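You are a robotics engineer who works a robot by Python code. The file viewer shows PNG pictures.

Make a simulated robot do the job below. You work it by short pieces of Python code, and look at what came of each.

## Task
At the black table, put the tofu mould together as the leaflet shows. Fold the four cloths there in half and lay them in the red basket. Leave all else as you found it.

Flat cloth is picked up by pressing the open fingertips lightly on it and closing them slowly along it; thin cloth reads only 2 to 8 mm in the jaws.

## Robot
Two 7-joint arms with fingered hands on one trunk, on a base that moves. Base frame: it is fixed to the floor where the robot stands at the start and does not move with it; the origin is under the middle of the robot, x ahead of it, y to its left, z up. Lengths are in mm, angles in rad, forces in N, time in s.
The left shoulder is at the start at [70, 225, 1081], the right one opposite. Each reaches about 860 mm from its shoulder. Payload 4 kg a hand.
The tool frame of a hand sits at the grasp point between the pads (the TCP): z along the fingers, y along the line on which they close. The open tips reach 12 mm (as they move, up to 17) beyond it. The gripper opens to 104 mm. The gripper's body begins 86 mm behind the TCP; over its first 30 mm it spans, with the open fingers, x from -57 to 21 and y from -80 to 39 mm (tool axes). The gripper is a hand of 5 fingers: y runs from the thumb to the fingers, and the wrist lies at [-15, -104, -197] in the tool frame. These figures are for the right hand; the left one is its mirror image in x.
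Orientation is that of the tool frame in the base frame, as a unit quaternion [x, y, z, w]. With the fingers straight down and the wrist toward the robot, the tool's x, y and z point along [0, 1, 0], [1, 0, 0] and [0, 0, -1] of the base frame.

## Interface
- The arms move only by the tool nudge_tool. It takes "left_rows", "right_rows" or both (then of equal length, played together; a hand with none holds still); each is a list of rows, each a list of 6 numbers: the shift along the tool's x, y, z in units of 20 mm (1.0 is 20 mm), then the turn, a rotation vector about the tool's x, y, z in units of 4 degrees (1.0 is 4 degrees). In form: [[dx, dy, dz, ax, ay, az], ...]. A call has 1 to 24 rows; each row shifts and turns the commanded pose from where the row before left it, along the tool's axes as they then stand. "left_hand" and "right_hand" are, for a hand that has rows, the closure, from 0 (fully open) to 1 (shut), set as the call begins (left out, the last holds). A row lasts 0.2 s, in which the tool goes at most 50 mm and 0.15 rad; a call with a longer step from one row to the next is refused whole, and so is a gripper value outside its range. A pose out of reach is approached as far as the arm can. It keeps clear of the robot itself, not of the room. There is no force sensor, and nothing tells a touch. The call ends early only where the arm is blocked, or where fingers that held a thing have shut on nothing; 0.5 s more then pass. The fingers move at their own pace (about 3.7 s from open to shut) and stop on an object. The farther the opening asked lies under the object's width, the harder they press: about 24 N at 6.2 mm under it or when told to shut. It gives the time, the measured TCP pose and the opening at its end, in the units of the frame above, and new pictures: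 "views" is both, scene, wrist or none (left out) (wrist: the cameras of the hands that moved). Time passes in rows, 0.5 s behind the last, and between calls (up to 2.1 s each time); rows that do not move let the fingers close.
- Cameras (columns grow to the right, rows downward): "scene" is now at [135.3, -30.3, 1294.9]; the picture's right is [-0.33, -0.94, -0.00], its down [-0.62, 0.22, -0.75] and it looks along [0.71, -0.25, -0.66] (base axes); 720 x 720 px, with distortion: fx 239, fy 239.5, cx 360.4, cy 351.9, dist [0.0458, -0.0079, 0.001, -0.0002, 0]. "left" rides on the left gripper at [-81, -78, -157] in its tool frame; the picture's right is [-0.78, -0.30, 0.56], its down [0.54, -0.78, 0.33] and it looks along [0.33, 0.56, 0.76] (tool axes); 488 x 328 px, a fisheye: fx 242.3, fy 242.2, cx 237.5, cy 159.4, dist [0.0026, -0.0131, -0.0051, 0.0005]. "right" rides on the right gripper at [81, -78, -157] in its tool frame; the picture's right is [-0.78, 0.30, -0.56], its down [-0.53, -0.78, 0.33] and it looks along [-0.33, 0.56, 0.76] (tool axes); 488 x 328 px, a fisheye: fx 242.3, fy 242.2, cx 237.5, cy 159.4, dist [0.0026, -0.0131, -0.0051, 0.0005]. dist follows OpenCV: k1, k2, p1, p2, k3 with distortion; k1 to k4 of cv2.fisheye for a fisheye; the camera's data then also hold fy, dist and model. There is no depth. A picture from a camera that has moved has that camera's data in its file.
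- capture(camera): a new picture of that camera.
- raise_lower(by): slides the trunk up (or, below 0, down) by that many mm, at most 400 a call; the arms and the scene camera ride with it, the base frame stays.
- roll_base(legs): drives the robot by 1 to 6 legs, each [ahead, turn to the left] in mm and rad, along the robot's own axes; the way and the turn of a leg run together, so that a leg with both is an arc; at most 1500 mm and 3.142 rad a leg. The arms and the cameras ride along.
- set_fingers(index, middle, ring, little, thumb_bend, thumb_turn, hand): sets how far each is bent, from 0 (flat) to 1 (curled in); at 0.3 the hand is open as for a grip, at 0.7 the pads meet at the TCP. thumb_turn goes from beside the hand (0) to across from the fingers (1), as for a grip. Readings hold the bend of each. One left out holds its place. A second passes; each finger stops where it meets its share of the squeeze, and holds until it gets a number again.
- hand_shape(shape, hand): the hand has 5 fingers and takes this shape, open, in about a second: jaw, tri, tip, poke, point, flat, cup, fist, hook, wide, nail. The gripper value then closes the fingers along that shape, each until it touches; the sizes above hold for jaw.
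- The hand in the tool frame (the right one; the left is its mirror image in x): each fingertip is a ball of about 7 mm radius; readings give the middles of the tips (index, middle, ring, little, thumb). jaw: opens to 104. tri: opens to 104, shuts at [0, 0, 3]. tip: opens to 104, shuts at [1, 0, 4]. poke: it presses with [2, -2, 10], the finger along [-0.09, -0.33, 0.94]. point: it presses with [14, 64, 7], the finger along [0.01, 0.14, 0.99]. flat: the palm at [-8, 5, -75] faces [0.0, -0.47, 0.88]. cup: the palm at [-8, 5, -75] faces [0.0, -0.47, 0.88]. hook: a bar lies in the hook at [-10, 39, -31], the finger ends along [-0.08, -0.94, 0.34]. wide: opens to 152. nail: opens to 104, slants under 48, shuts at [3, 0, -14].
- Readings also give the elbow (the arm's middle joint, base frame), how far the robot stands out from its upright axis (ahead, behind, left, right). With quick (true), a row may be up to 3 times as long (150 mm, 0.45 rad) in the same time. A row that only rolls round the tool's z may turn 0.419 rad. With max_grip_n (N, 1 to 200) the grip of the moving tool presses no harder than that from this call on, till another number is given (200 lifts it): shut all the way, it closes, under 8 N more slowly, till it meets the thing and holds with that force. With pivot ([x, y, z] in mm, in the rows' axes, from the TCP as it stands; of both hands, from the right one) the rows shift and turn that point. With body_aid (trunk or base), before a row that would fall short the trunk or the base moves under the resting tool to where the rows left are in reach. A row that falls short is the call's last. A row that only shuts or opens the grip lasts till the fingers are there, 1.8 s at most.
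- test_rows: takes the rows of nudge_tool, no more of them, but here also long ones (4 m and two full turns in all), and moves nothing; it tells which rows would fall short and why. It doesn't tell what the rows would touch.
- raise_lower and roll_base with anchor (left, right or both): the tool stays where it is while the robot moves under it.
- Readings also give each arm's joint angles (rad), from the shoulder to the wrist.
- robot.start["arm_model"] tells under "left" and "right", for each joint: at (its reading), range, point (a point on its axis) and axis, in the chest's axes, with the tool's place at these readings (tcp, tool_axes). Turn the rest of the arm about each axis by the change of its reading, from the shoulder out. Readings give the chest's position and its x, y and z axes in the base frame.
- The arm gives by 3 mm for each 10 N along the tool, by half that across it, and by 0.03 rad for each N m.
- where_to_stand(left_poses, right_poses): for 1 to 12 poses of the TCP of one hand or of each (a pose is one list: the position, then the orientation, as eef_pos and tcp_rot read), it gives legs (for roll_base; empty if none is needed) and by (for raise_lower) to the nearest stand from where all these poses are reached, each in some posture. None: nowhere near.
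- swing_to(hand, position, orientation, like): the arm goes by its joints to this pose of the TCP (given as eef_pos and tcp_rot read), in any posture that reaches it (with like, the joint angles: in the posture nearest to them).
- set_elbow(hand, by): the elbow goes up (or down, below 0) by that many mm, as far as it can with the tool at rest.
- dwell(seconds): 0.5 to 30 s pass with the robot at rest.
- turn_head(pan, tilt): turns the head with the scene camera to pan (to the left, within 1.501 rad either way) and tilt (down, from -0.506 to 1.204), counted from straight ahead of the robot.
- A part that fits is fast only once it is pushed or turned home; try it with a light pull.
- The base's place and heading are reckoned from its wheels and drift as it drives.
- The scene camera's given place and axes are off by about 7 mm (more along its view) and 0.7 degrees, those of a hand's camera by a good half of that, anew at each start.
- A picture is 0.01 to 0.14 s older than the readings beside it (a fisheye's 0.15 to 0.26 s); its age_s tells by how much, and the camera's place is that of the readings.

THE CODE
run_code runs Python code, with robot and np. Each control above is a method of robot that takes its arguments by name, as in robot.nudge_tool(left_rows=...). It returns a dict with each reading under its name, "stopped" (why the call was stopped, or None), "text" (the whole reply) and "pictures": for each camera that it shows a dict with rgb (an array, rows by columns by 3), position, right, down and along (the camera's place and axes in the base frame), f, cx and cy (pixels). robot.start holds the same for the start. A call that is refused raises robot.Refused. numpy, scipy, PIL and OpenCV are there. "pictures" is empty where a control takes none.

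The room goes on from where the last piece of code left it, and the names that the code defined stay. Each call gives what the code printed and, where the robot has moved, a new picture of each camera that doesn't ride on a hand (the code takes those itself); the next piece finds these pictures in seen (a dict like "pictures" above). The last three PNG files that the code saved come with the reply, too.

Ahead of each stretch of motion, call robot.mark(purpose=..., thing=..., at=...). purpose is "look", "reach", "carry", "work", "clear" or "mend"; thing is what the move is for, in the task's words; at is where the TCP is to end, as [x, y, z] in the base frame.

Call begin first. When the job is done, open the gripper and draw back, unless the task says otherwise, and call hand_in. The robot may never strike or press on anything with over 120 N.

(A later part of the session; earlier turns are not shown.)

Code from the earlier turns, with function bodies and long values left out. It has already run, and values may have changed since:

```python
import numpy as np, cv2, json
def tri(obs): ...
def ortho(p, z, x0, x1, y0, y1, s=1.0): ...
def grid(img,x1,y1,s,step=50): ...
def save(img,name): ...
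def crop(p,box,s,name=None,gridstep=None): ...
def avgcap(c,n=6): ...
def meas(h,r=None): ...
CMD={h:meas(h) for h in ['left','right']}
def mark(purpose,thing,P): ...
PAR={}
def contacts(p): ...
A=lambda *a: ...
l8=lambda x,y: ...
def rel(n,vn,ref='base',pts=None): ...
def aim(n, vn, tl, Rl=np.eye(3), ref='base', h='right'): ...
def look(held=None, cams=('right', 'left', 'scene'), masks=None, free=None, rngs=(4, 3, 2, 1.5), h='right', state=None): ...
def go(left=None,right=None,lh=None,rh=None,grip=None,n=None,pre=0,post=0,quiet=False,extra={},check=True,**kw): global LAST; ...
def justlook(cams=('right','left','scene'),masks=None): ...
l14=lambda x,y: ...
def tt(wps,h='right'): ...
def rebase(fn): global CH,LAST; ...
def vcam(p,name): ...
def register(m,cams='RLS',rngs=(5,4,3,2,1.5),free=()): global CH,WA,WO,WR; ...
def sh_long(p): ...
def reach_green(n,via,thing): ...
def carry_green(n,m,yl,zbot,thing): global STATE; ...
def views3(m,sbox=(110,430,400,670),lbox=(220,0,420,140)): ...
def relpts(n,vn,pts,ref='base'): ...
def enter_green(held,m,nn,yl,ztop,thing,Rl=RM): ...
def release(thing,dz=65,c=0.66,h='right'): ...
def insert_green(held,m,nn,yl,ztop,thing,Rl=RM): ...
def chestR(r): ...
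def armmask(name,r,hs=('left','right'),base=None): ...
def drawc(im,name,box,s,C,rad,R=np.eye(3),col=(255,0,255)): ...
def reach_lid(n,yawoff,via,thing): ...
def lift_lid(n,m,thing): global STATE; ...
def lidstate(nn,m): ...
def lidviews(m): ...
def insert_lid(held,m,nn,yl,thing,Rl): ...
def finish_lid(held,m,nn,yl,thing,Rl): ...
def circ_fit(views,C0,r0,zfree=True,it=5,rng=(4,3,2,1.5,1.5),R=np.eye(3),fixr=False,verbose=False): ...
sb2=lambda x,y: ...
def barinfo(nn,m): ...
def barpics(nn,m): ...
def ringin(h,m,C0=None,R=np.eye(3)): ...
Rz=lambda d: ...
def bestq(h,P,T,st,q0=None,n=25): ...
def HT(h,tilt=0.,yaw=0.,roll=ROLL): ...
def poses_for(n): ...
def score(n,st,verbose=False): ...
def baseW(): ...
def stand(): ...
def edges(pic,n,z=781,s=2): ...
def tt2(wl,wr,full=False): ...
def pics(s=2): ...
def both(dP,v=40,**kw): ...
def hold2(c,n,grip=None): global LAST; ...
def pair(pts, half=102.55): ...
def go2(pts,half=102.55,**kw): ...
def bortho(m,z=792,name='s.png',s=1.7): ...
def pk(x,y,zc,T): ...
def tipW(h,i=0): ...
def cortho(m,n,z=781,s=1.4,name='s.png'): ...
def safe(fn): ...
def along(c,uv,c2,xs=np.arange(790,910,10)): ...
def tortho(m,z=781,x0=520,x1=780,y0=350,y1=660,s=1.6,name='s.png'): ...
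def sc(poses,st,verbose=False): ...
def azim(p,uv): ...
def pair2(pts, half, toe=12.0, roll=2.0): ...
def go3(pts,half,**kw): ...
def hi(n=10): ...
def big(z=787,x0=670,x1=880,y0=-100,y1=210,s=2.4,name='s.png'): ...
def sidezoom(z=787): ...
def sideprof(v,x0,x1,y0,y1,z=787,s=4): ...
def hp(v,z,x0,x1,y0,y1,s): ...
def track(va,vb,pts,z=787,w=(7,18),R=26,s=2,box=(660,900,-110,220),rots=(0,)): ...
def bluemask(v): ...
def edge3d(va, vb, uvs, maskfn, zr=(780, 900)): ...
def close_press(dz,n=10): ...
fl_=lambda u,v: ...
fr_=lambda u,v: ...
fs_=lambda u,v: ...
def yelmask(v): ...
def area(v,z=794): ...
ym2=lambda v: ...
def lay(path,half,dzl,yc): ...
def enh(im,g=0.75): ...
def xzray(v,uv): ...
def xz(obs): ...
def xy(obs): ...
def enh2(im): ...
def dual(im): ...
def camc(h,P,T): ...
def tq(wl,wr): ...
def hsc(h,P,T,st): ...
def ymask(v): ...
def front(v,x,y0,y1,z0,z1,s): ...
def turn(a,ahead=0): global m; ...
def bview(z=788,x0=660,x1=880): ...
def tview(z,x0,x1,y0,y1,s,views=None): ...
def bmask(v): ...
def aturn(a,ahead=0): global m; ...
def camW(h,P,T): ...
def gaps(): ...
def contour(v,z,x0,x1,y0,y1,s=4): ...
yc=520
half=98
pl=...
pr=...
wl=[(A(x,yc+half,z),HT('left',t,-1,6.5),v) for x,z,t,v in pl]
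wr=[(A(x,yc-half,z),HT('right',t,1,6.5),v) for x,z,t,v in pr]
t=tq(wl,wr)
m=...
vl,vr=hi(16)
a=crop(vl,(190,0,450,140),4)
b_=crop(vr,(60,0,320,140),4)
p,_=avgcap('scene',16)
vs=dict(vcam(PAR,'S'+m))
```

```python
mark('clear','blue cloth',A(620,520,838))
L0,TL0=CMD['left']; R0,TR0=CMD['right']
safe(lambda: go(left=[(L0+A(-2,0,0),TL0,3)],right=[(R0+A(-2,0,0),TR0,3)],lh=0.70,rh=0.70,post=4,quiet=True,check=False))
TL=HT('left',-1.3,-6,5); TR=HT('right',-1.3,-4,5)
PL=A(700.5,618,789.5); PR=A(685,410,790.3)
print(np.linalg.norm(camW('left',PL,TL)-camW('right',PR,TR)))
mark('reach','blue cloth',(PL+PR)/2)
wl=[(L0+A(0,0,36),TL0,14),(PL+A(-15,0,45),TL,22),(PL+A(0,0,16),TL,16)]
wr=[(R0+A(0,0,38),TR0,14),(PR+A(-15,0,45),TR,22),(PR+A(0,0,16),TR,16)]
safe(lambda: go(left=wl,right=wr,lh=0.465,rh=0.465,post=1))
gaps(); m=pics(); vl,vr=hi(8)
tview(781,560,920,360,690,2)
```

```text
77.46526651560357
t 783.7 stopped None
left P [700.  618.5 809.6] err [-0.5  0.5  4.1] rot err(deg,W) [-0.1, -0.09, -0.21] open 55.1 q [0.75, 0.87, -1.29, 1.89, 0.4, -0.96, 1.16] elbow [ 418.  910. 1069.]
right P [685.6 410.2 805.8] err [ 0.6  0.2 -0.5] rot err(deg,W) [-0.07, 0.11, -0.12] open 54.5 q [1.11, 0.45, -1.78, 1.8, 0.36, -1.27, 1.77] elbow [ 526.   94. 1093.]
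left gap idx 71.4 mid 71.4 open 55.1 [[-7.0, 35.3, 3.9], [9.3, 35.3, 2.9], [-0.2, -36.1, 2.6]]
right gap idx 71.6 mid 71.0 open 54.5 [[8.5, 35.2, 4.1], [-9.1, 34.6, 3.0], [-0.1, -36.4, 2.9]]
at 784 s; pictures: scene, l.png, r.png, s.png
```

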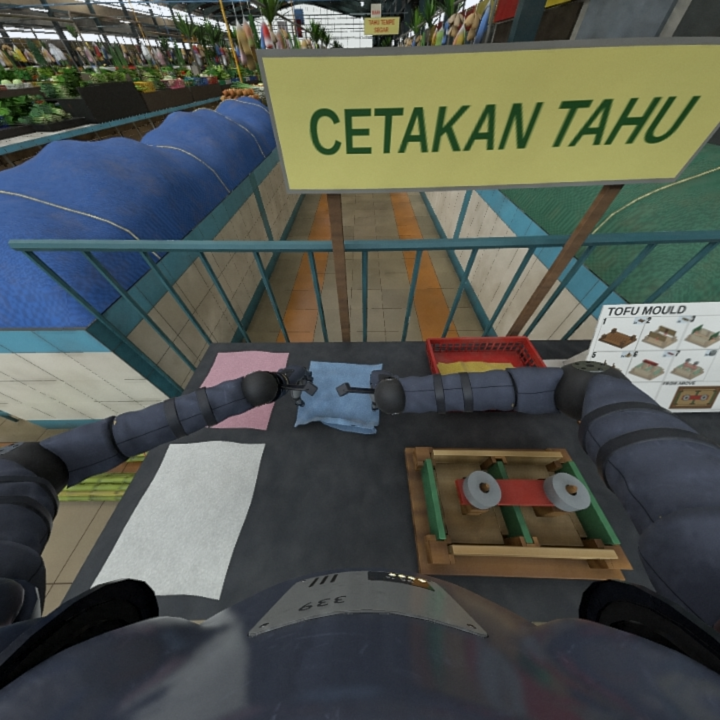

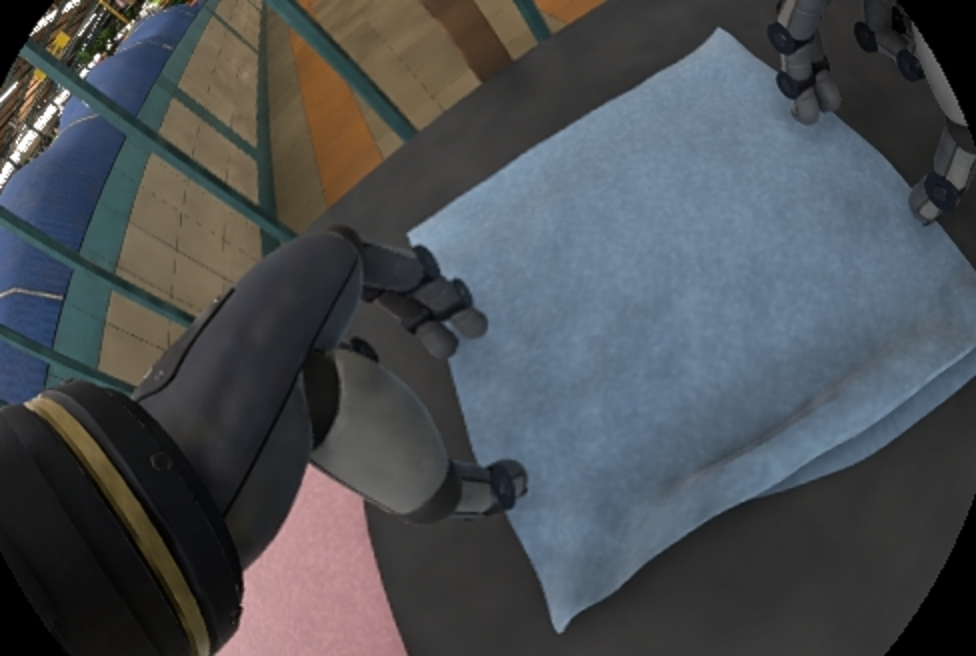

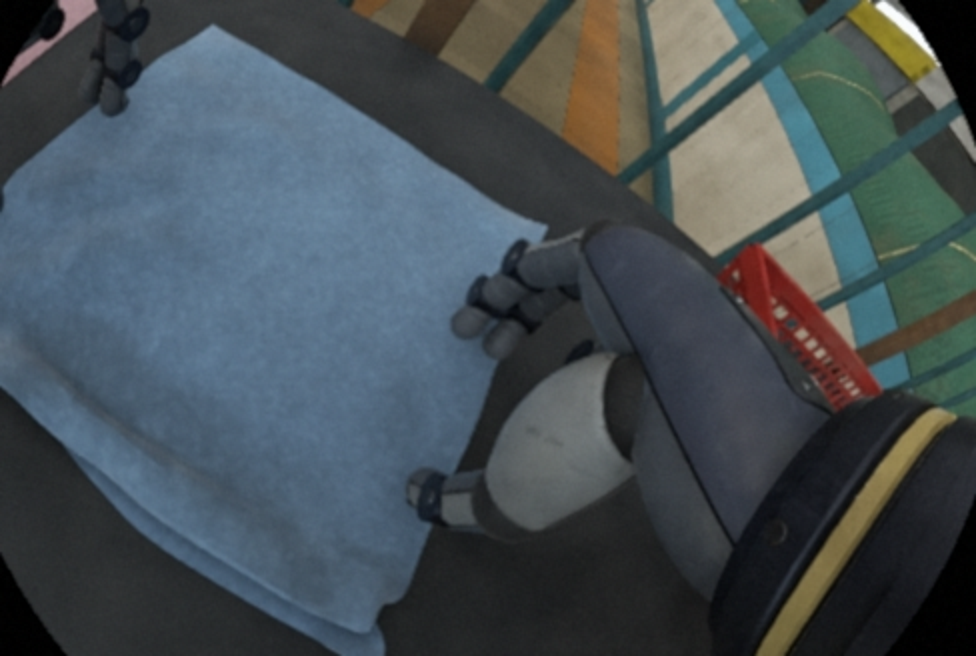

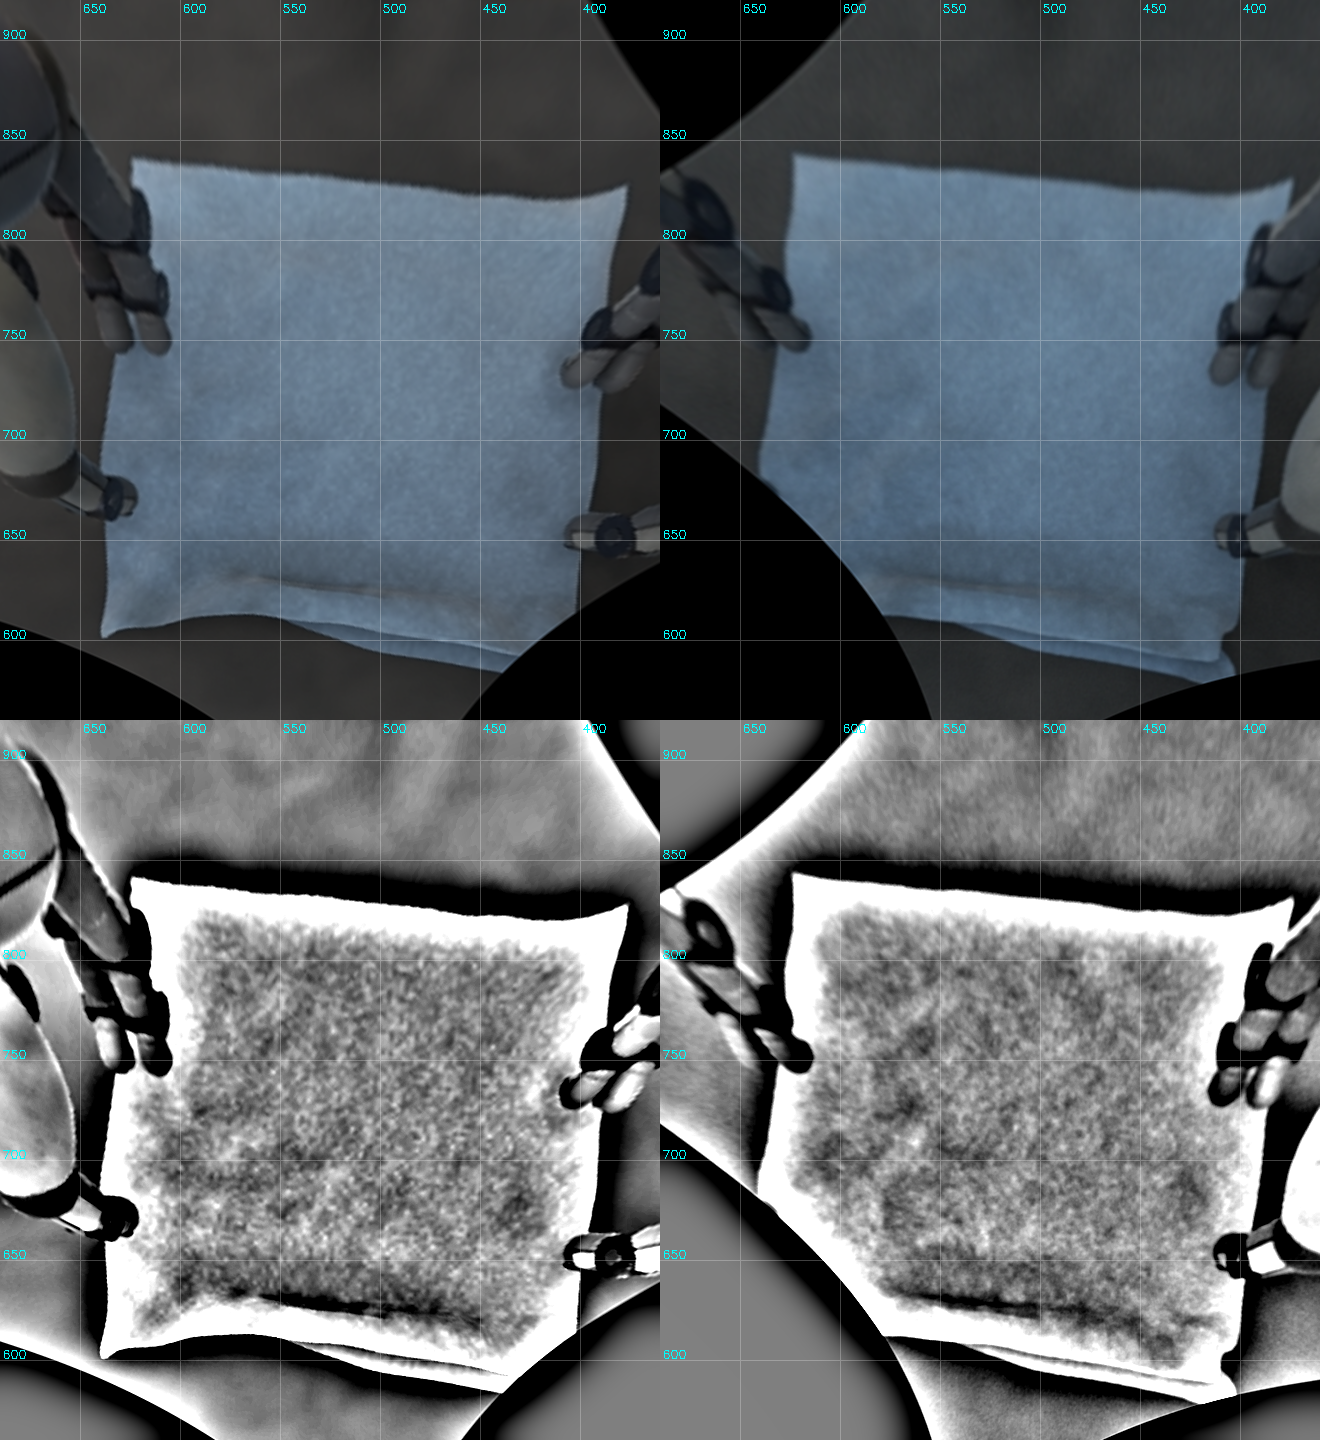

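```python
CMD['left']=(meas('left')[0],CMD['left'][1])   # the robot re-based this aim at the earlier stop
PL=A(700.5,616,789.8); PR=A(685,412.5,790.0)
mark('reach','blue cloth',(PL+PR)/2)
go(left=[(PL,TL,7)],right=[(PR,TR,7)],post=1)
safe(lambda: go(left=[(PL-A(0,0,1.7),TL,5)],right=[(PR-A(0,0,1.5),TR,5)],lh=1.0,rh=1.0,post=11,check=False))
gaps(); m=pics()
```

```text
t 785.2 stopped None
left P [700.5 616.2 792.4] err [0.  0.2 2.6] rot err(deg,W) [-0.01, -0.03, -0.21] open 55.4 q [0.73, 0.84, -1.29, 1.84, 0.37, -0.93, 1.16] elbow [ 418.  903. 1060.]
right P [685.6 413.5 792. ] err [0.6 1.  2. ] rot err(deg,W) [-0.04, 0.27, -0.11] open 55.4 q [1.09, 0.43, -1.78, 1.76, 0.34, -1.24, 1.77] elbow [ 524.  100. 1084.]
t 789.0 stopped stopped in row 12 (right hand): the held thing left the tool; the commanded pose is now the measured one
left P [701.6 614.9 792.5] err [ 1.1 -1.1  4.4] rot err(deg,W) [-0.23, -0.31, -0.2] open 0.9 q [0.72, 0.84, -1.29, 1.84, 0.36, -0.92, 1.16] elbow [ 418.  903. 1059.]
right P [687.9 411.9 793.3] err [ 2.9 -0.6  4.8] rot err(deg,W) [-0.19, -0.12, -0.13] open 0.0 q [1.09, 0.43, -1.78, 1.76, 0.33, -1.25, 1.77] elbow [ 524.   99. 1085.]
!! ended early: stopped in row 12 (right hand): the held thing left the tool; the commanded pose is now the measured one
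left gap idx 9.5 mid 9.5 open 0.9 [[-7.2, -4.4, 2.1], [11.3, -4.4, 0.9], [0.4, -13.9, 1.8]]
right gap idx 6.3 mid 6.7 open 0.0 [[9.0, 0.7, 2.5], [-8.8, 1.1, 5.1], [-1.6, -5.6, 4.2]]
at 790 s; pictures: scene, l.png, r.png
```

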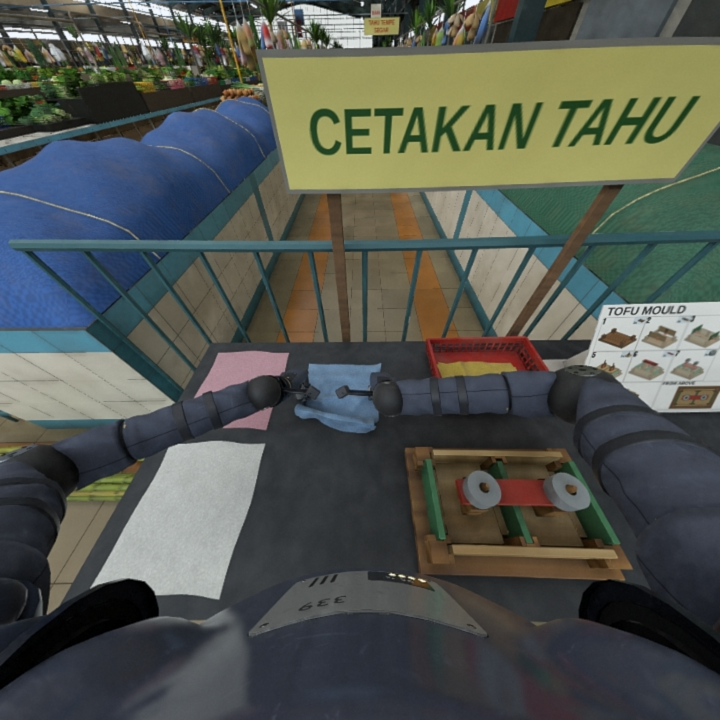

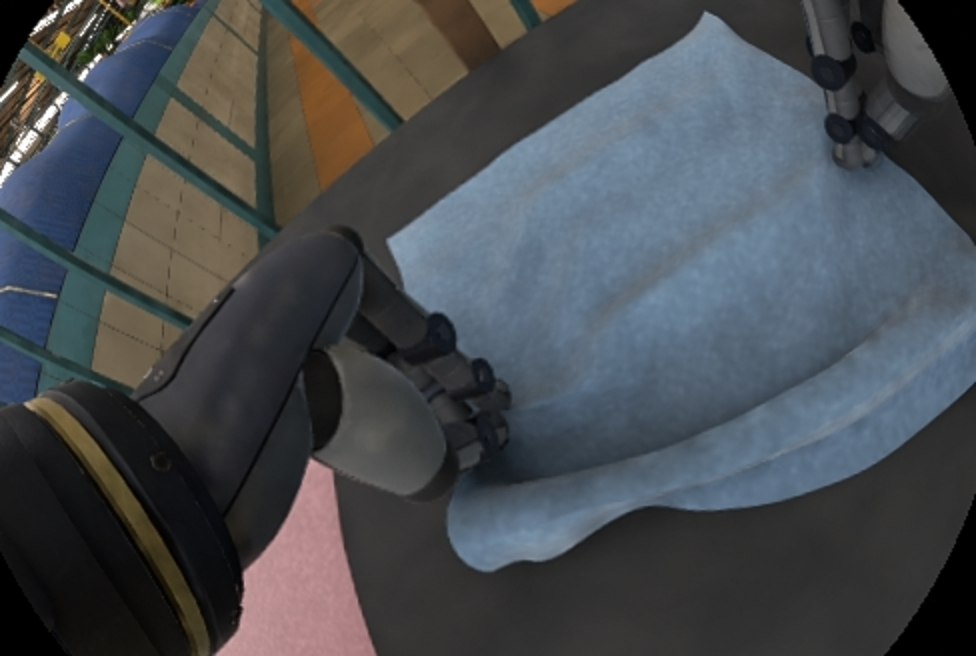

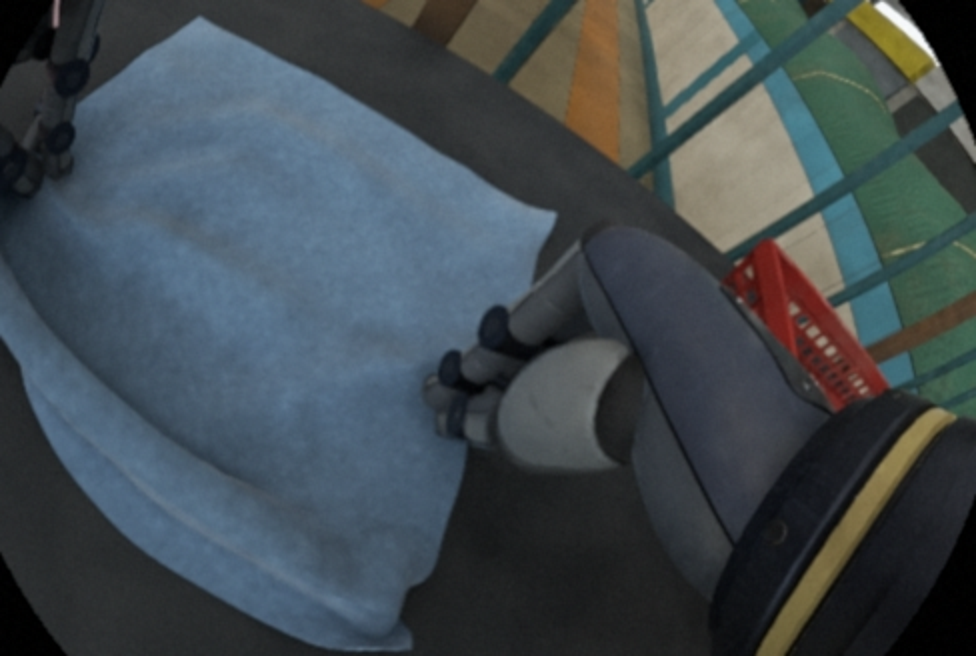

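```python
def resync():
    for h in CMD: CMD[h]=(meas(h)[0],CMD[h][1])
print({h:(CMD[h][0].round(1),meas(h)[0].round(1)) for h in CMD})
vl,vr=hi(16)
tview(781,560,920,360,690,2)
save(np.hstack([enh(np.array(crop(vl,(190,140,330,300),6)),0.5),enh(np.array(crop(vr,(0,0,140,160),6)),0.5)]),'l.png')
```

```text
{'left': (array([701.6, 614.9, 792.5]), array([701.6, 614.9, 792.5])), 'right': (array([687.9, 411.9, 793.3]), array([687.9, 411.9, 793.3]))}
at 795 s; pictures: s.png, l.png
```

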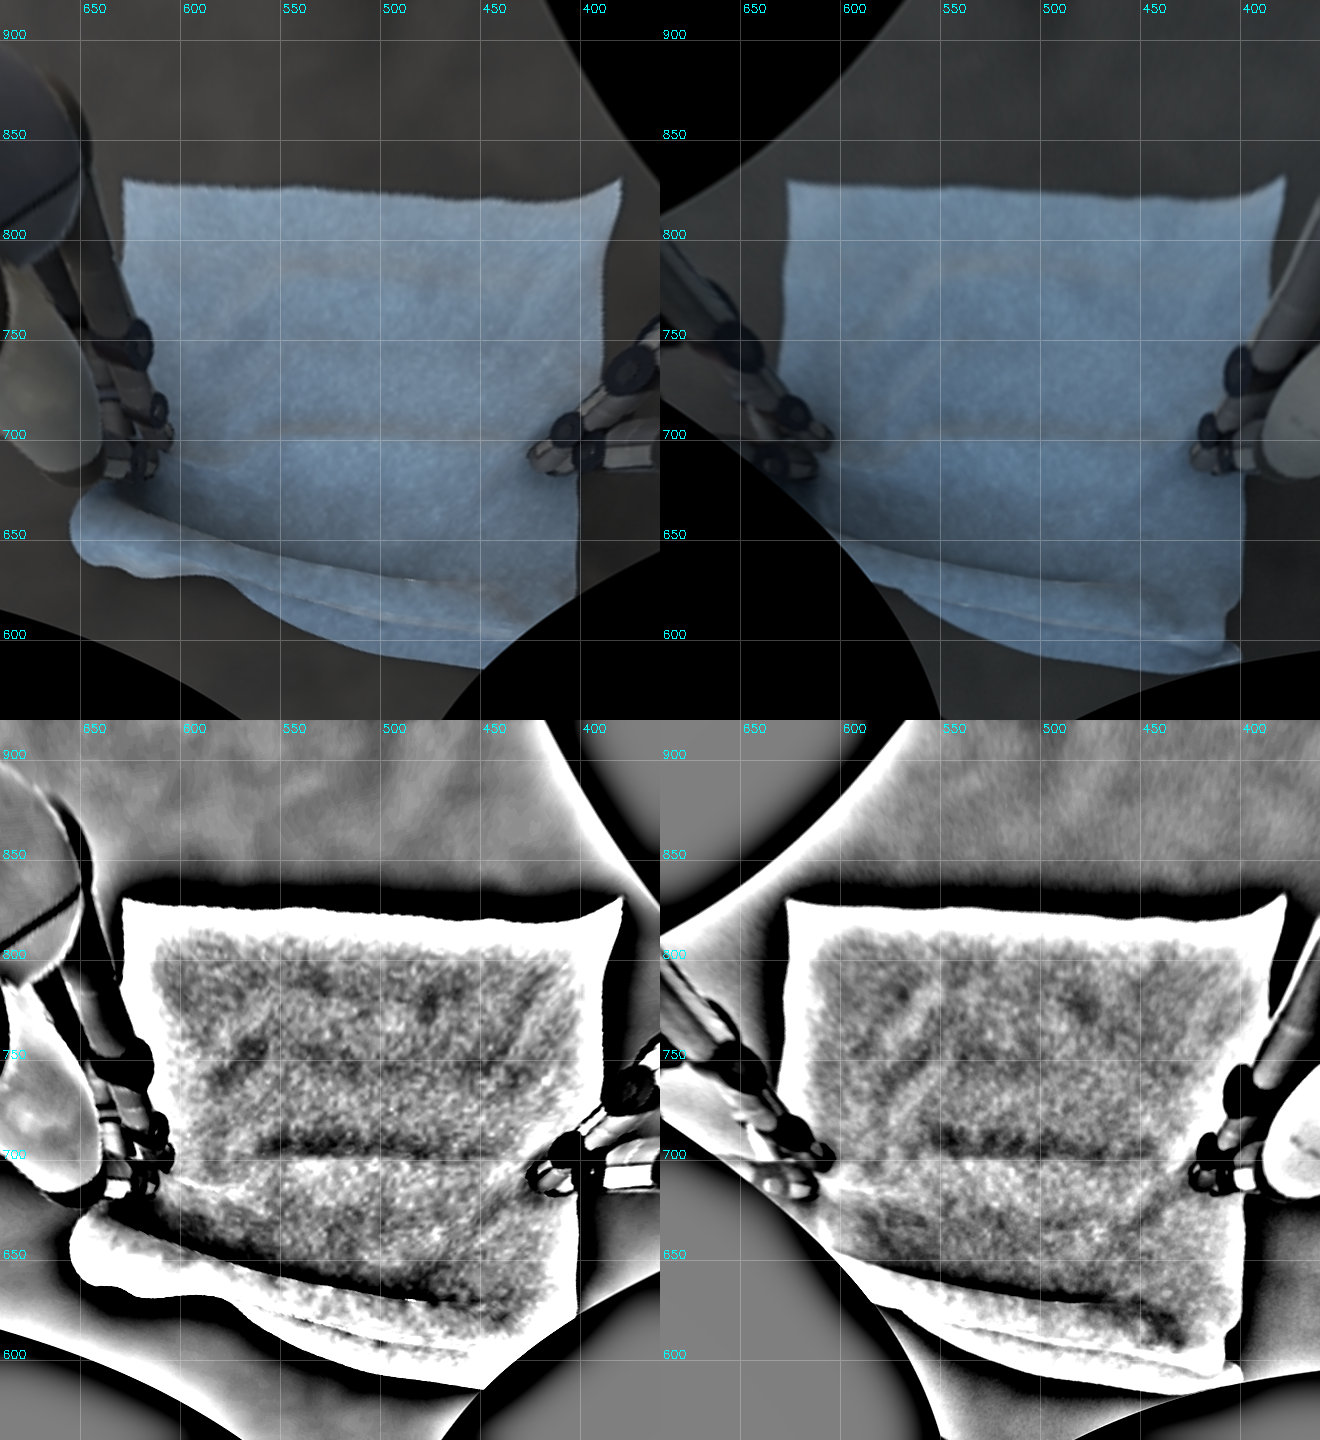

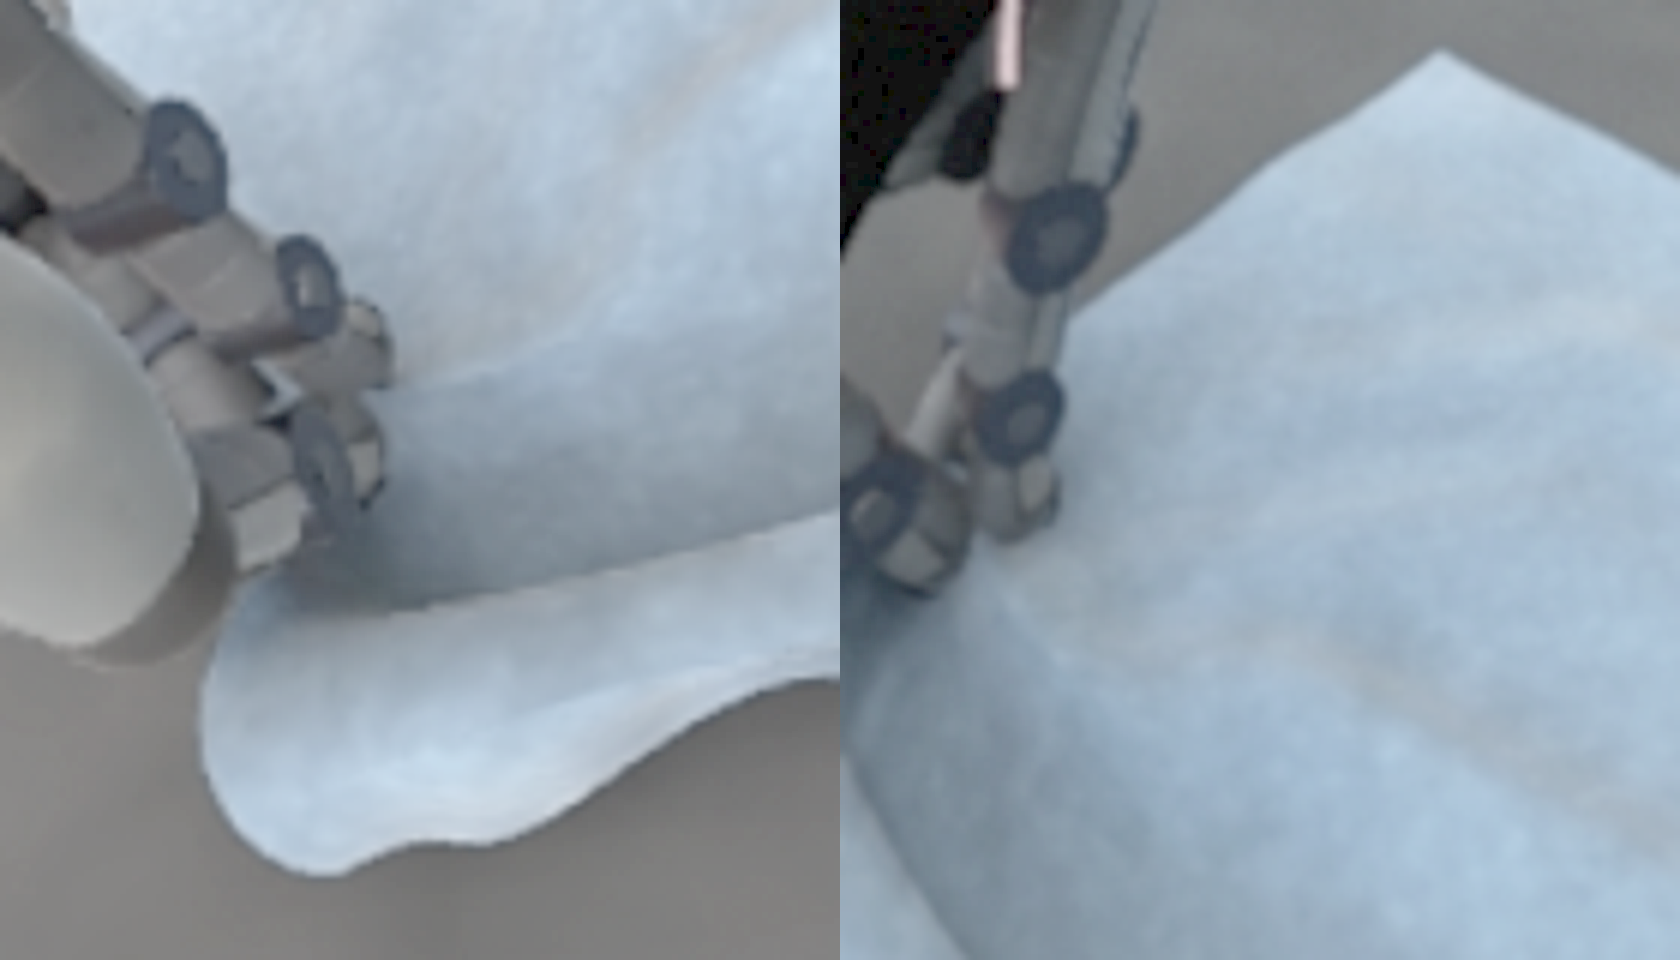

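```python
mark('mend','blue cloth',A(702,615,815))
safe(lambda: go(left=[(CMD['left'][0]+A(0,0,24),TL,5)],right=[(A(686,413,803),TR,5)],rh=0.16,post=8,check=False))
gaps(); m=pics(); vl,vr=hi(8)
tview(781,560,920,360,690,2)
```

```text
t 797.8 stopped None
left P [701.7 615.7 815.4] err [ 0.1  0.8 -1.1] rot err(deg,W) [-0.2, 0.26, -0.22] open 0.9 q [0.76, 0.86, -1.27, 1.89, 0.42, -0.97, 1.14] elbow [ 420.  908. 1069.]
right P [685.5 413.7 800.6] err [-0.5  0.7 -2.4] rot err(deg,W) [-0.07, 0.11, -0.12] open 89.6 q [1.09, 0.44, -1.77, 1.78, 0.34, -1.27, 1.77] elbow [ 525.   97. 1087.]
left gap idx 9.5 mid 9.5 open 0.9 [[-7.2, -4.4, 2.1], [11.3, -4.4, 0.9], [0.4, -13.9, 1.8]]
right gap idx 103.1 mid 103.5 open 89.6 [[9.0, 50.8, 3.4], [-8.8, 51.2, 3.7], [-0.9, -52.3, 2.7]]
at 798 s; pictures: scene, l.png, r.png, s.png
```

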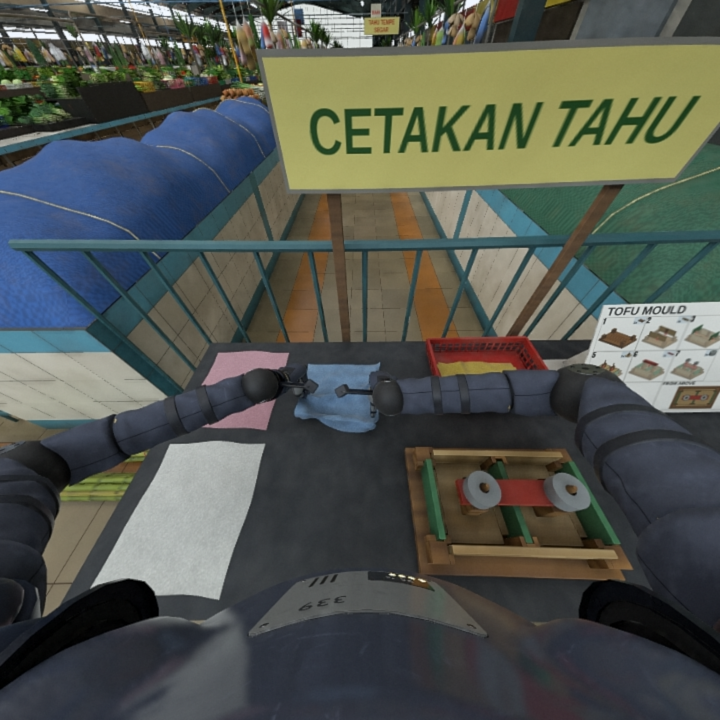

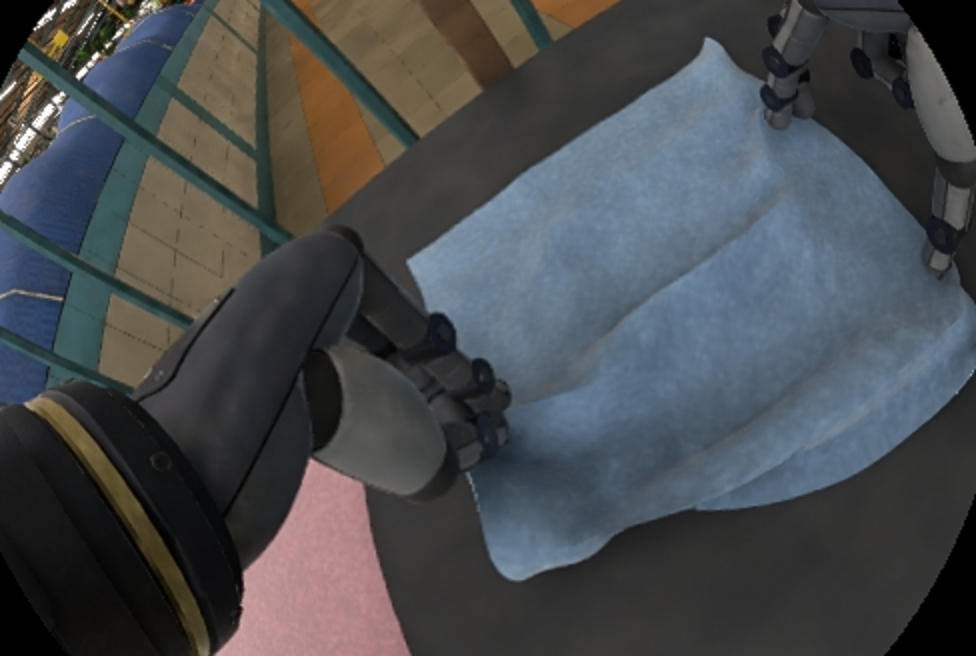

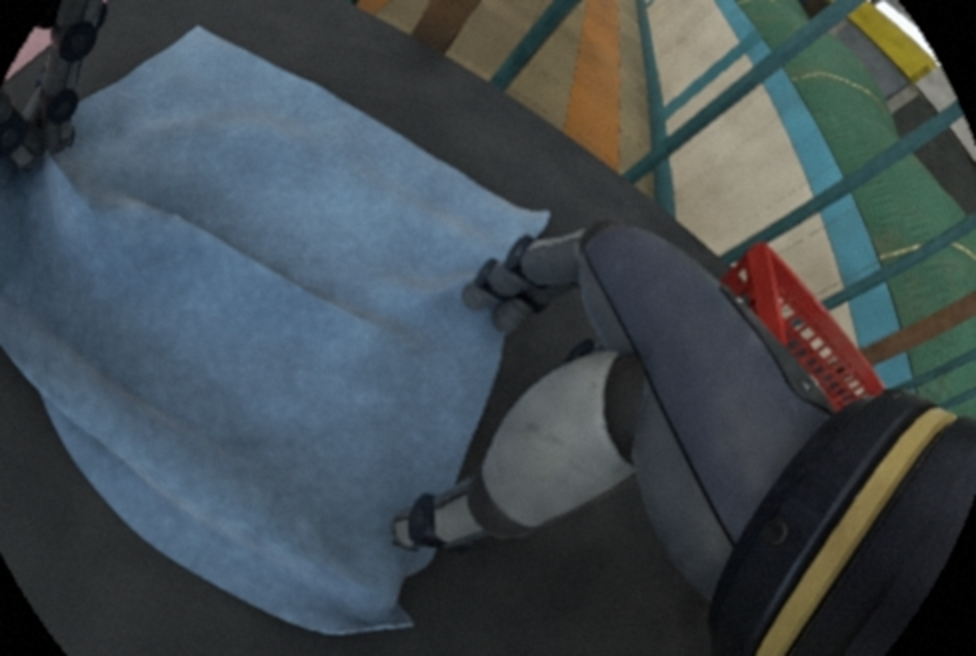

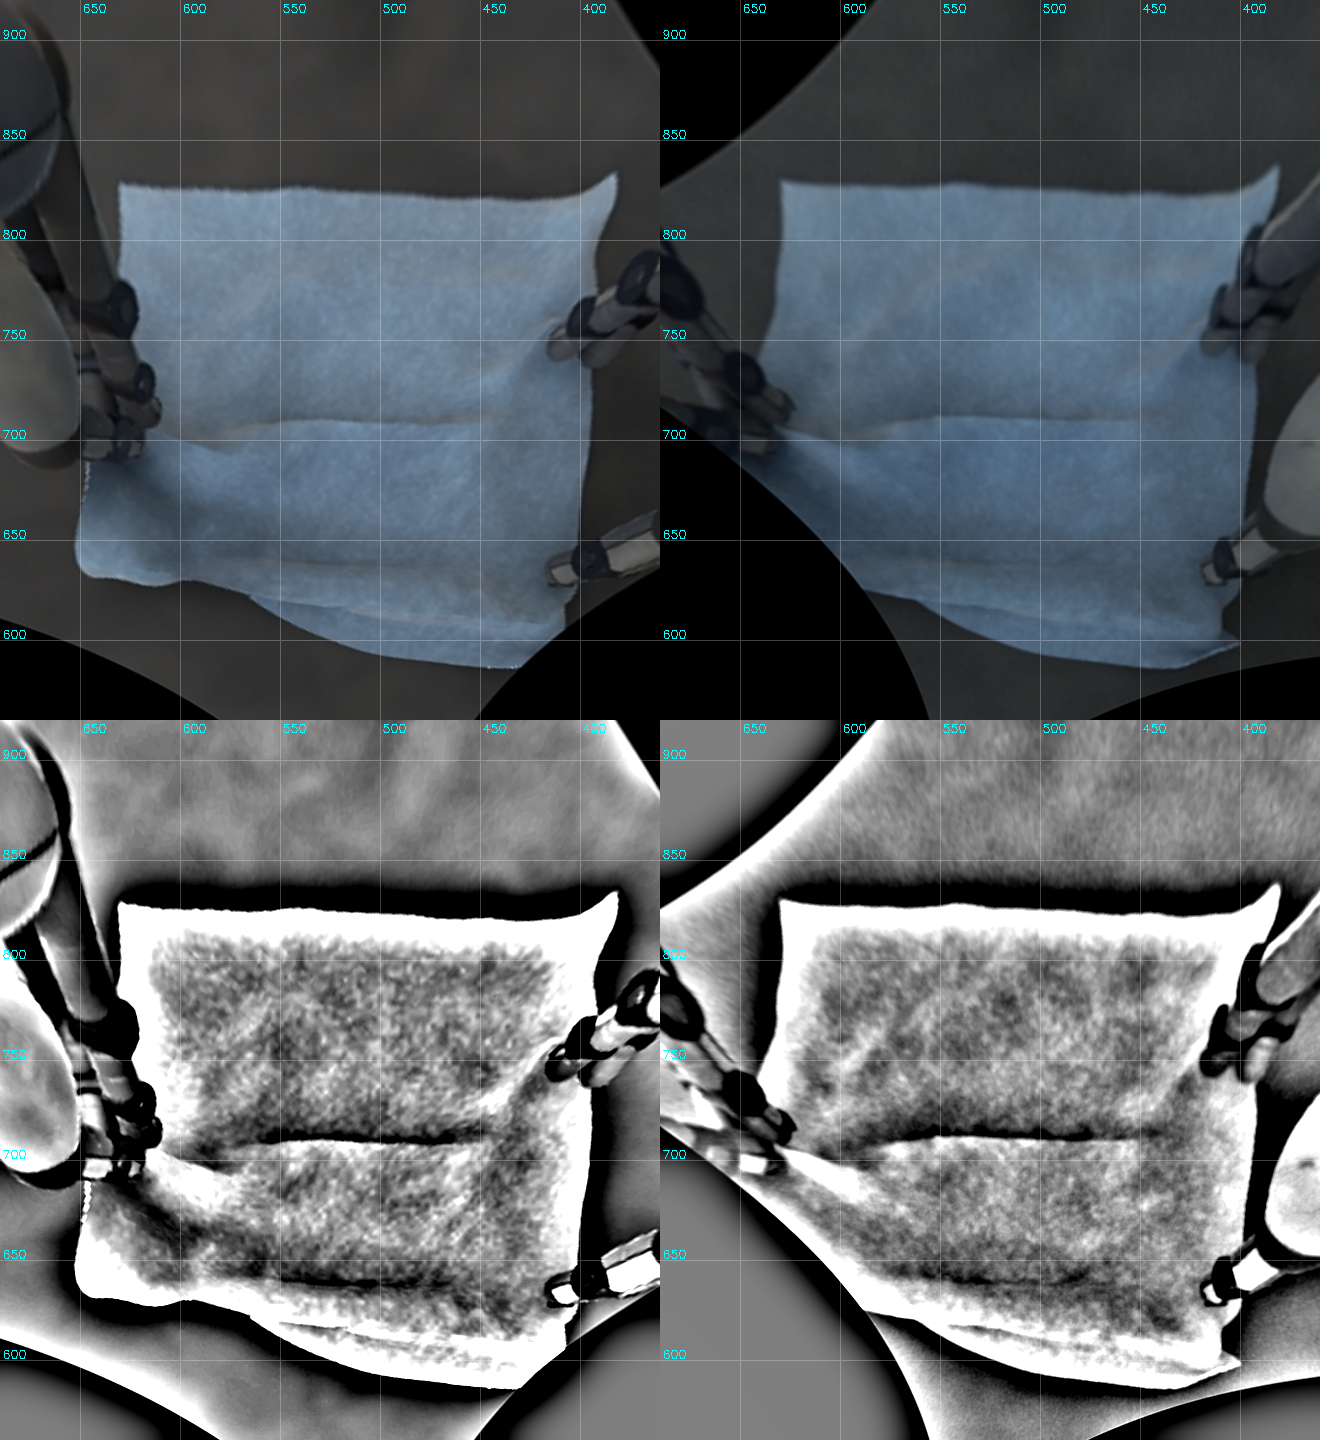

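```python
vl,vr=hi(16)
a=np.hstack([enh(np.array(crop(vl,(330,0,488,160),5)),0.4),enh(np.array(crop(vr,(150,100,308,260),5)),0.4)])
save(a,'s.png')
save(np.hstack([enh(np.array(crop(vl,(190,140,330,300),6)),0.5),enh(np.array(crop(vr,(0,0,140,160),6)),0.5)]),'l.png')
print([tipW('right',i).round(1) for i in (0,1,4)],[tipW('left',i).round(1) for i in (0,1,4)])
```

```text
[array([736.9, 419.3, 799. ]), array([736.1, 401.6, 797.2]), array([633.4, 416.8, 796.7])] [array([696.6, 608.8, 813.9]), array([698.6, 627.2, 813.4]), array([687.9, 617.4, 813.3])]
at 798 s; pictures: s.png, l.png
```

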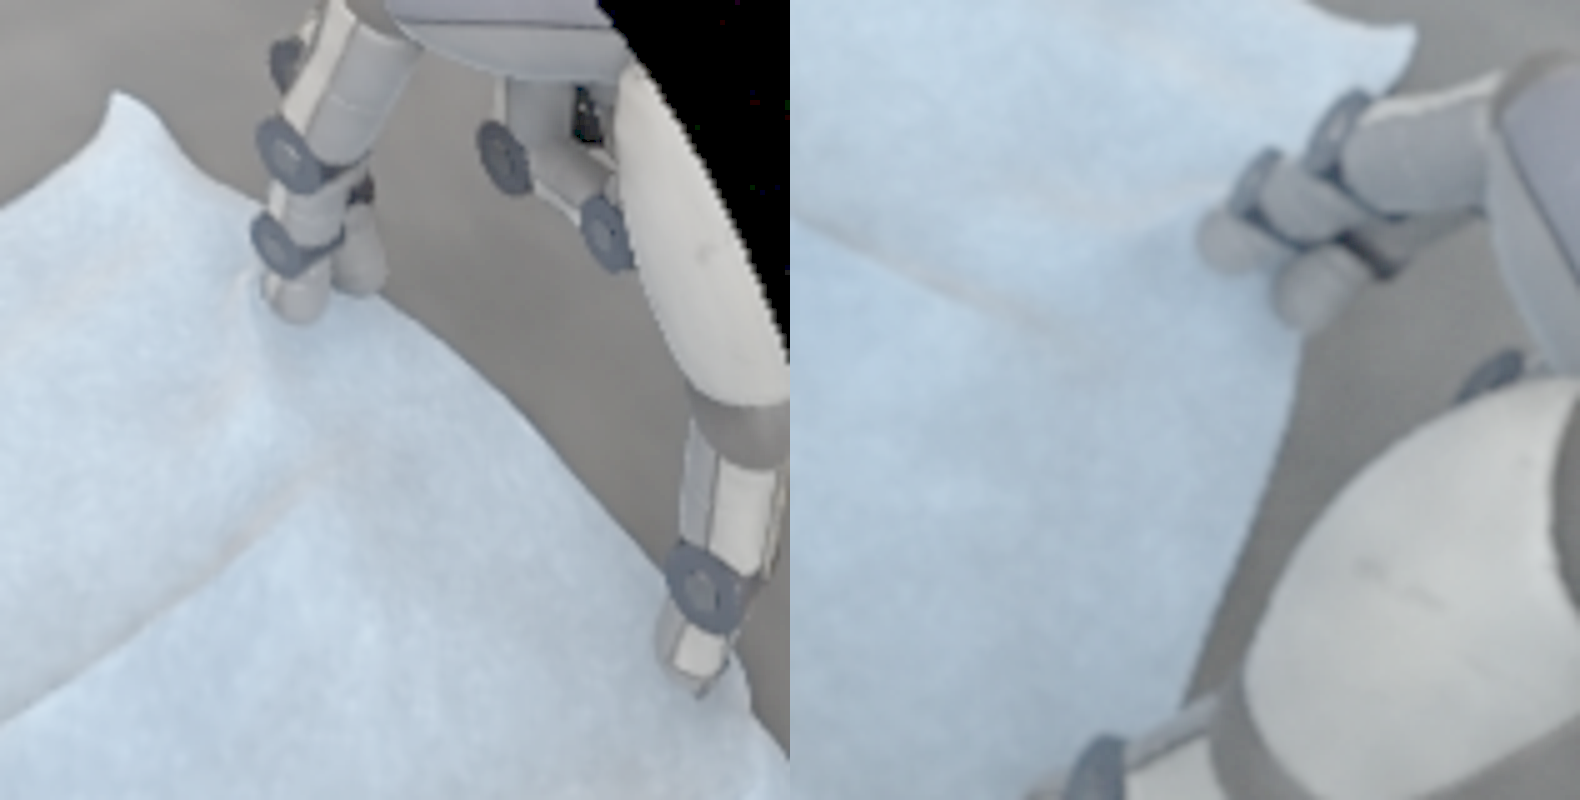

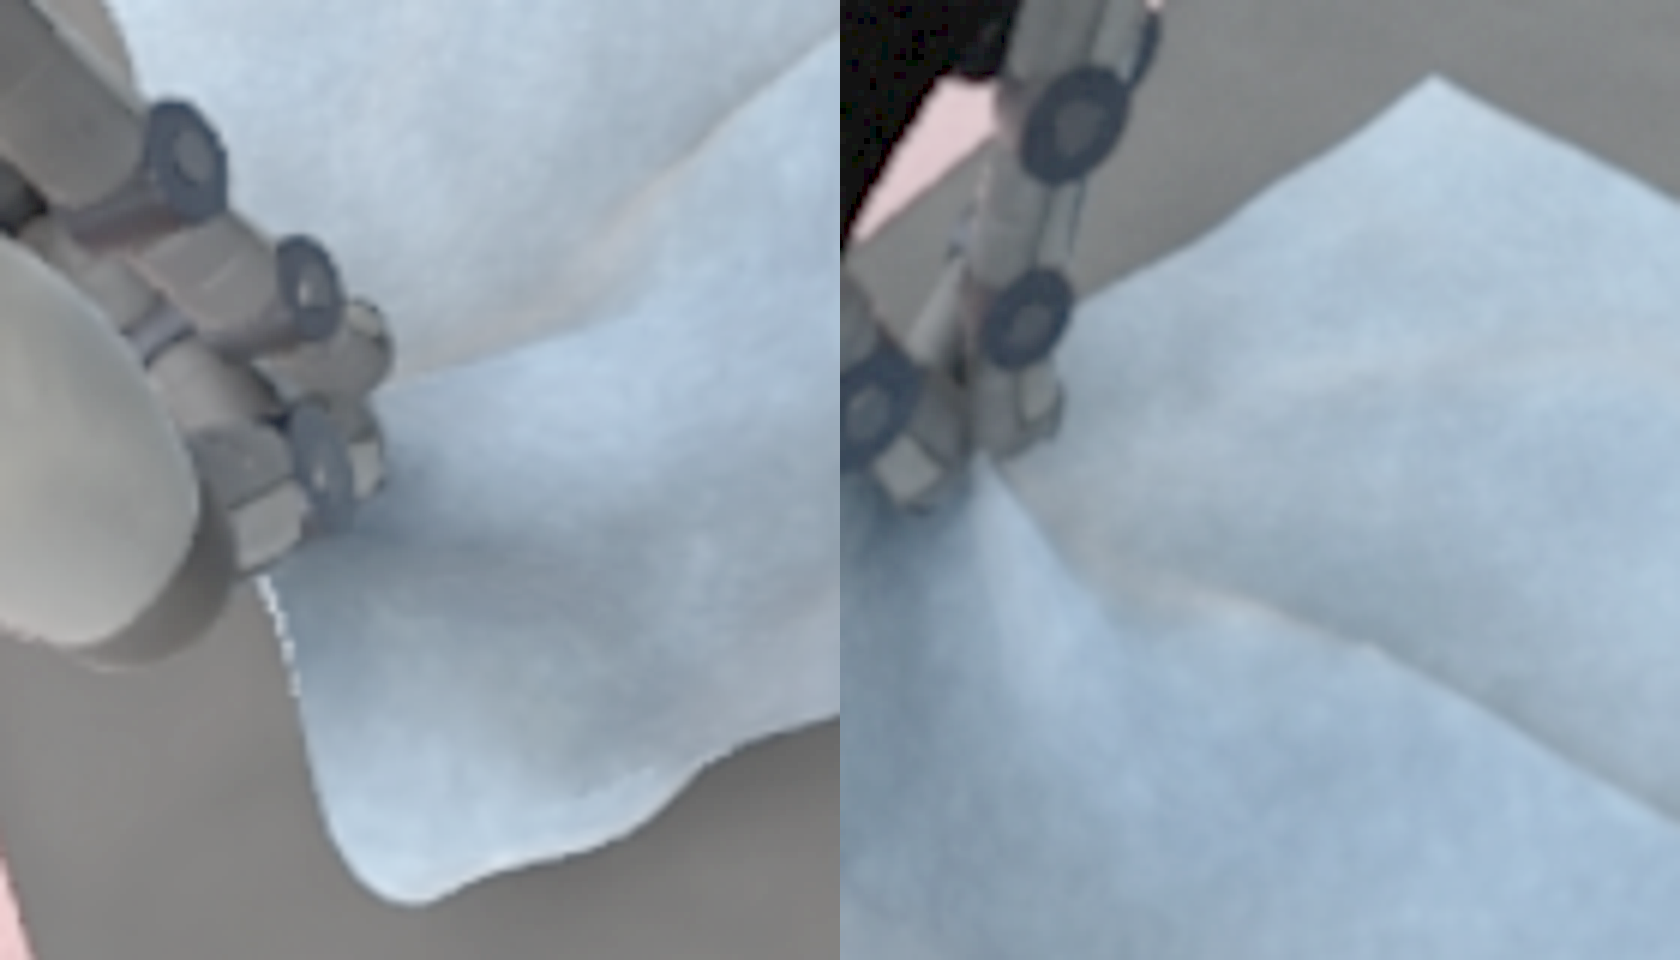

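```python
resync()
PR=A(685,415,790.3)
mark('mend','blue cloth',PR)
safe(lambda: go(right=[(PR,TR,6)],post=1,check=False))
safe(lambda: go(right=[(PR-A(0,0,0.7),TR,6)],rh=0.55,post=7,check=False))
print([tipW('right',i).round(1) for i in (0,1,4)]); gaps(); m=pics(); vl,vr=hi(8)
tview(781,560,920,360,690,2)
```

```text
t 798.7 stopped None
right P [684.6 415.5 792.1] err [-0.4  0.5  1.8] rot err(deg,W) [-0.1, -0.05, -0.13] open 89.3 q [1.08, 0.43, -1.77, 1.76, 0.32, -1.25, 1.77] elbow [ 523.  101. 1081.]
t 805.6 stopped None
right P [685.1 415.8 791.7] err [0.1 0.8 2.1] rot err(deg,W) [-0.1, -0.05, -0.13] open 87.9 q [1.08, 0.42, -1.77, 1.76, 0.32, -1.25, 1.77] elbow [ 523.  101. 1081.]
[array([736.5, 421.3, 790.3]), array([735.7, 403.6, 788.5]), array([633. , 418.8, 787.7])]
left gap idx 10.3 mid 9.5 open 0.9 [[-7.2, -3.6, 1.9], [11.3, -4.4, 0.9], [0.4, -13.9, 1.8]]
right gap idx 103.1 mid 103.5 open 87.9 [[9.0, 50.8, 3.4], [-8.8, 51.2, 3.7], [-0.9, -52.3, 2.7]]
at 806 s; pictures: scene, l.png, r.png, s.png
```

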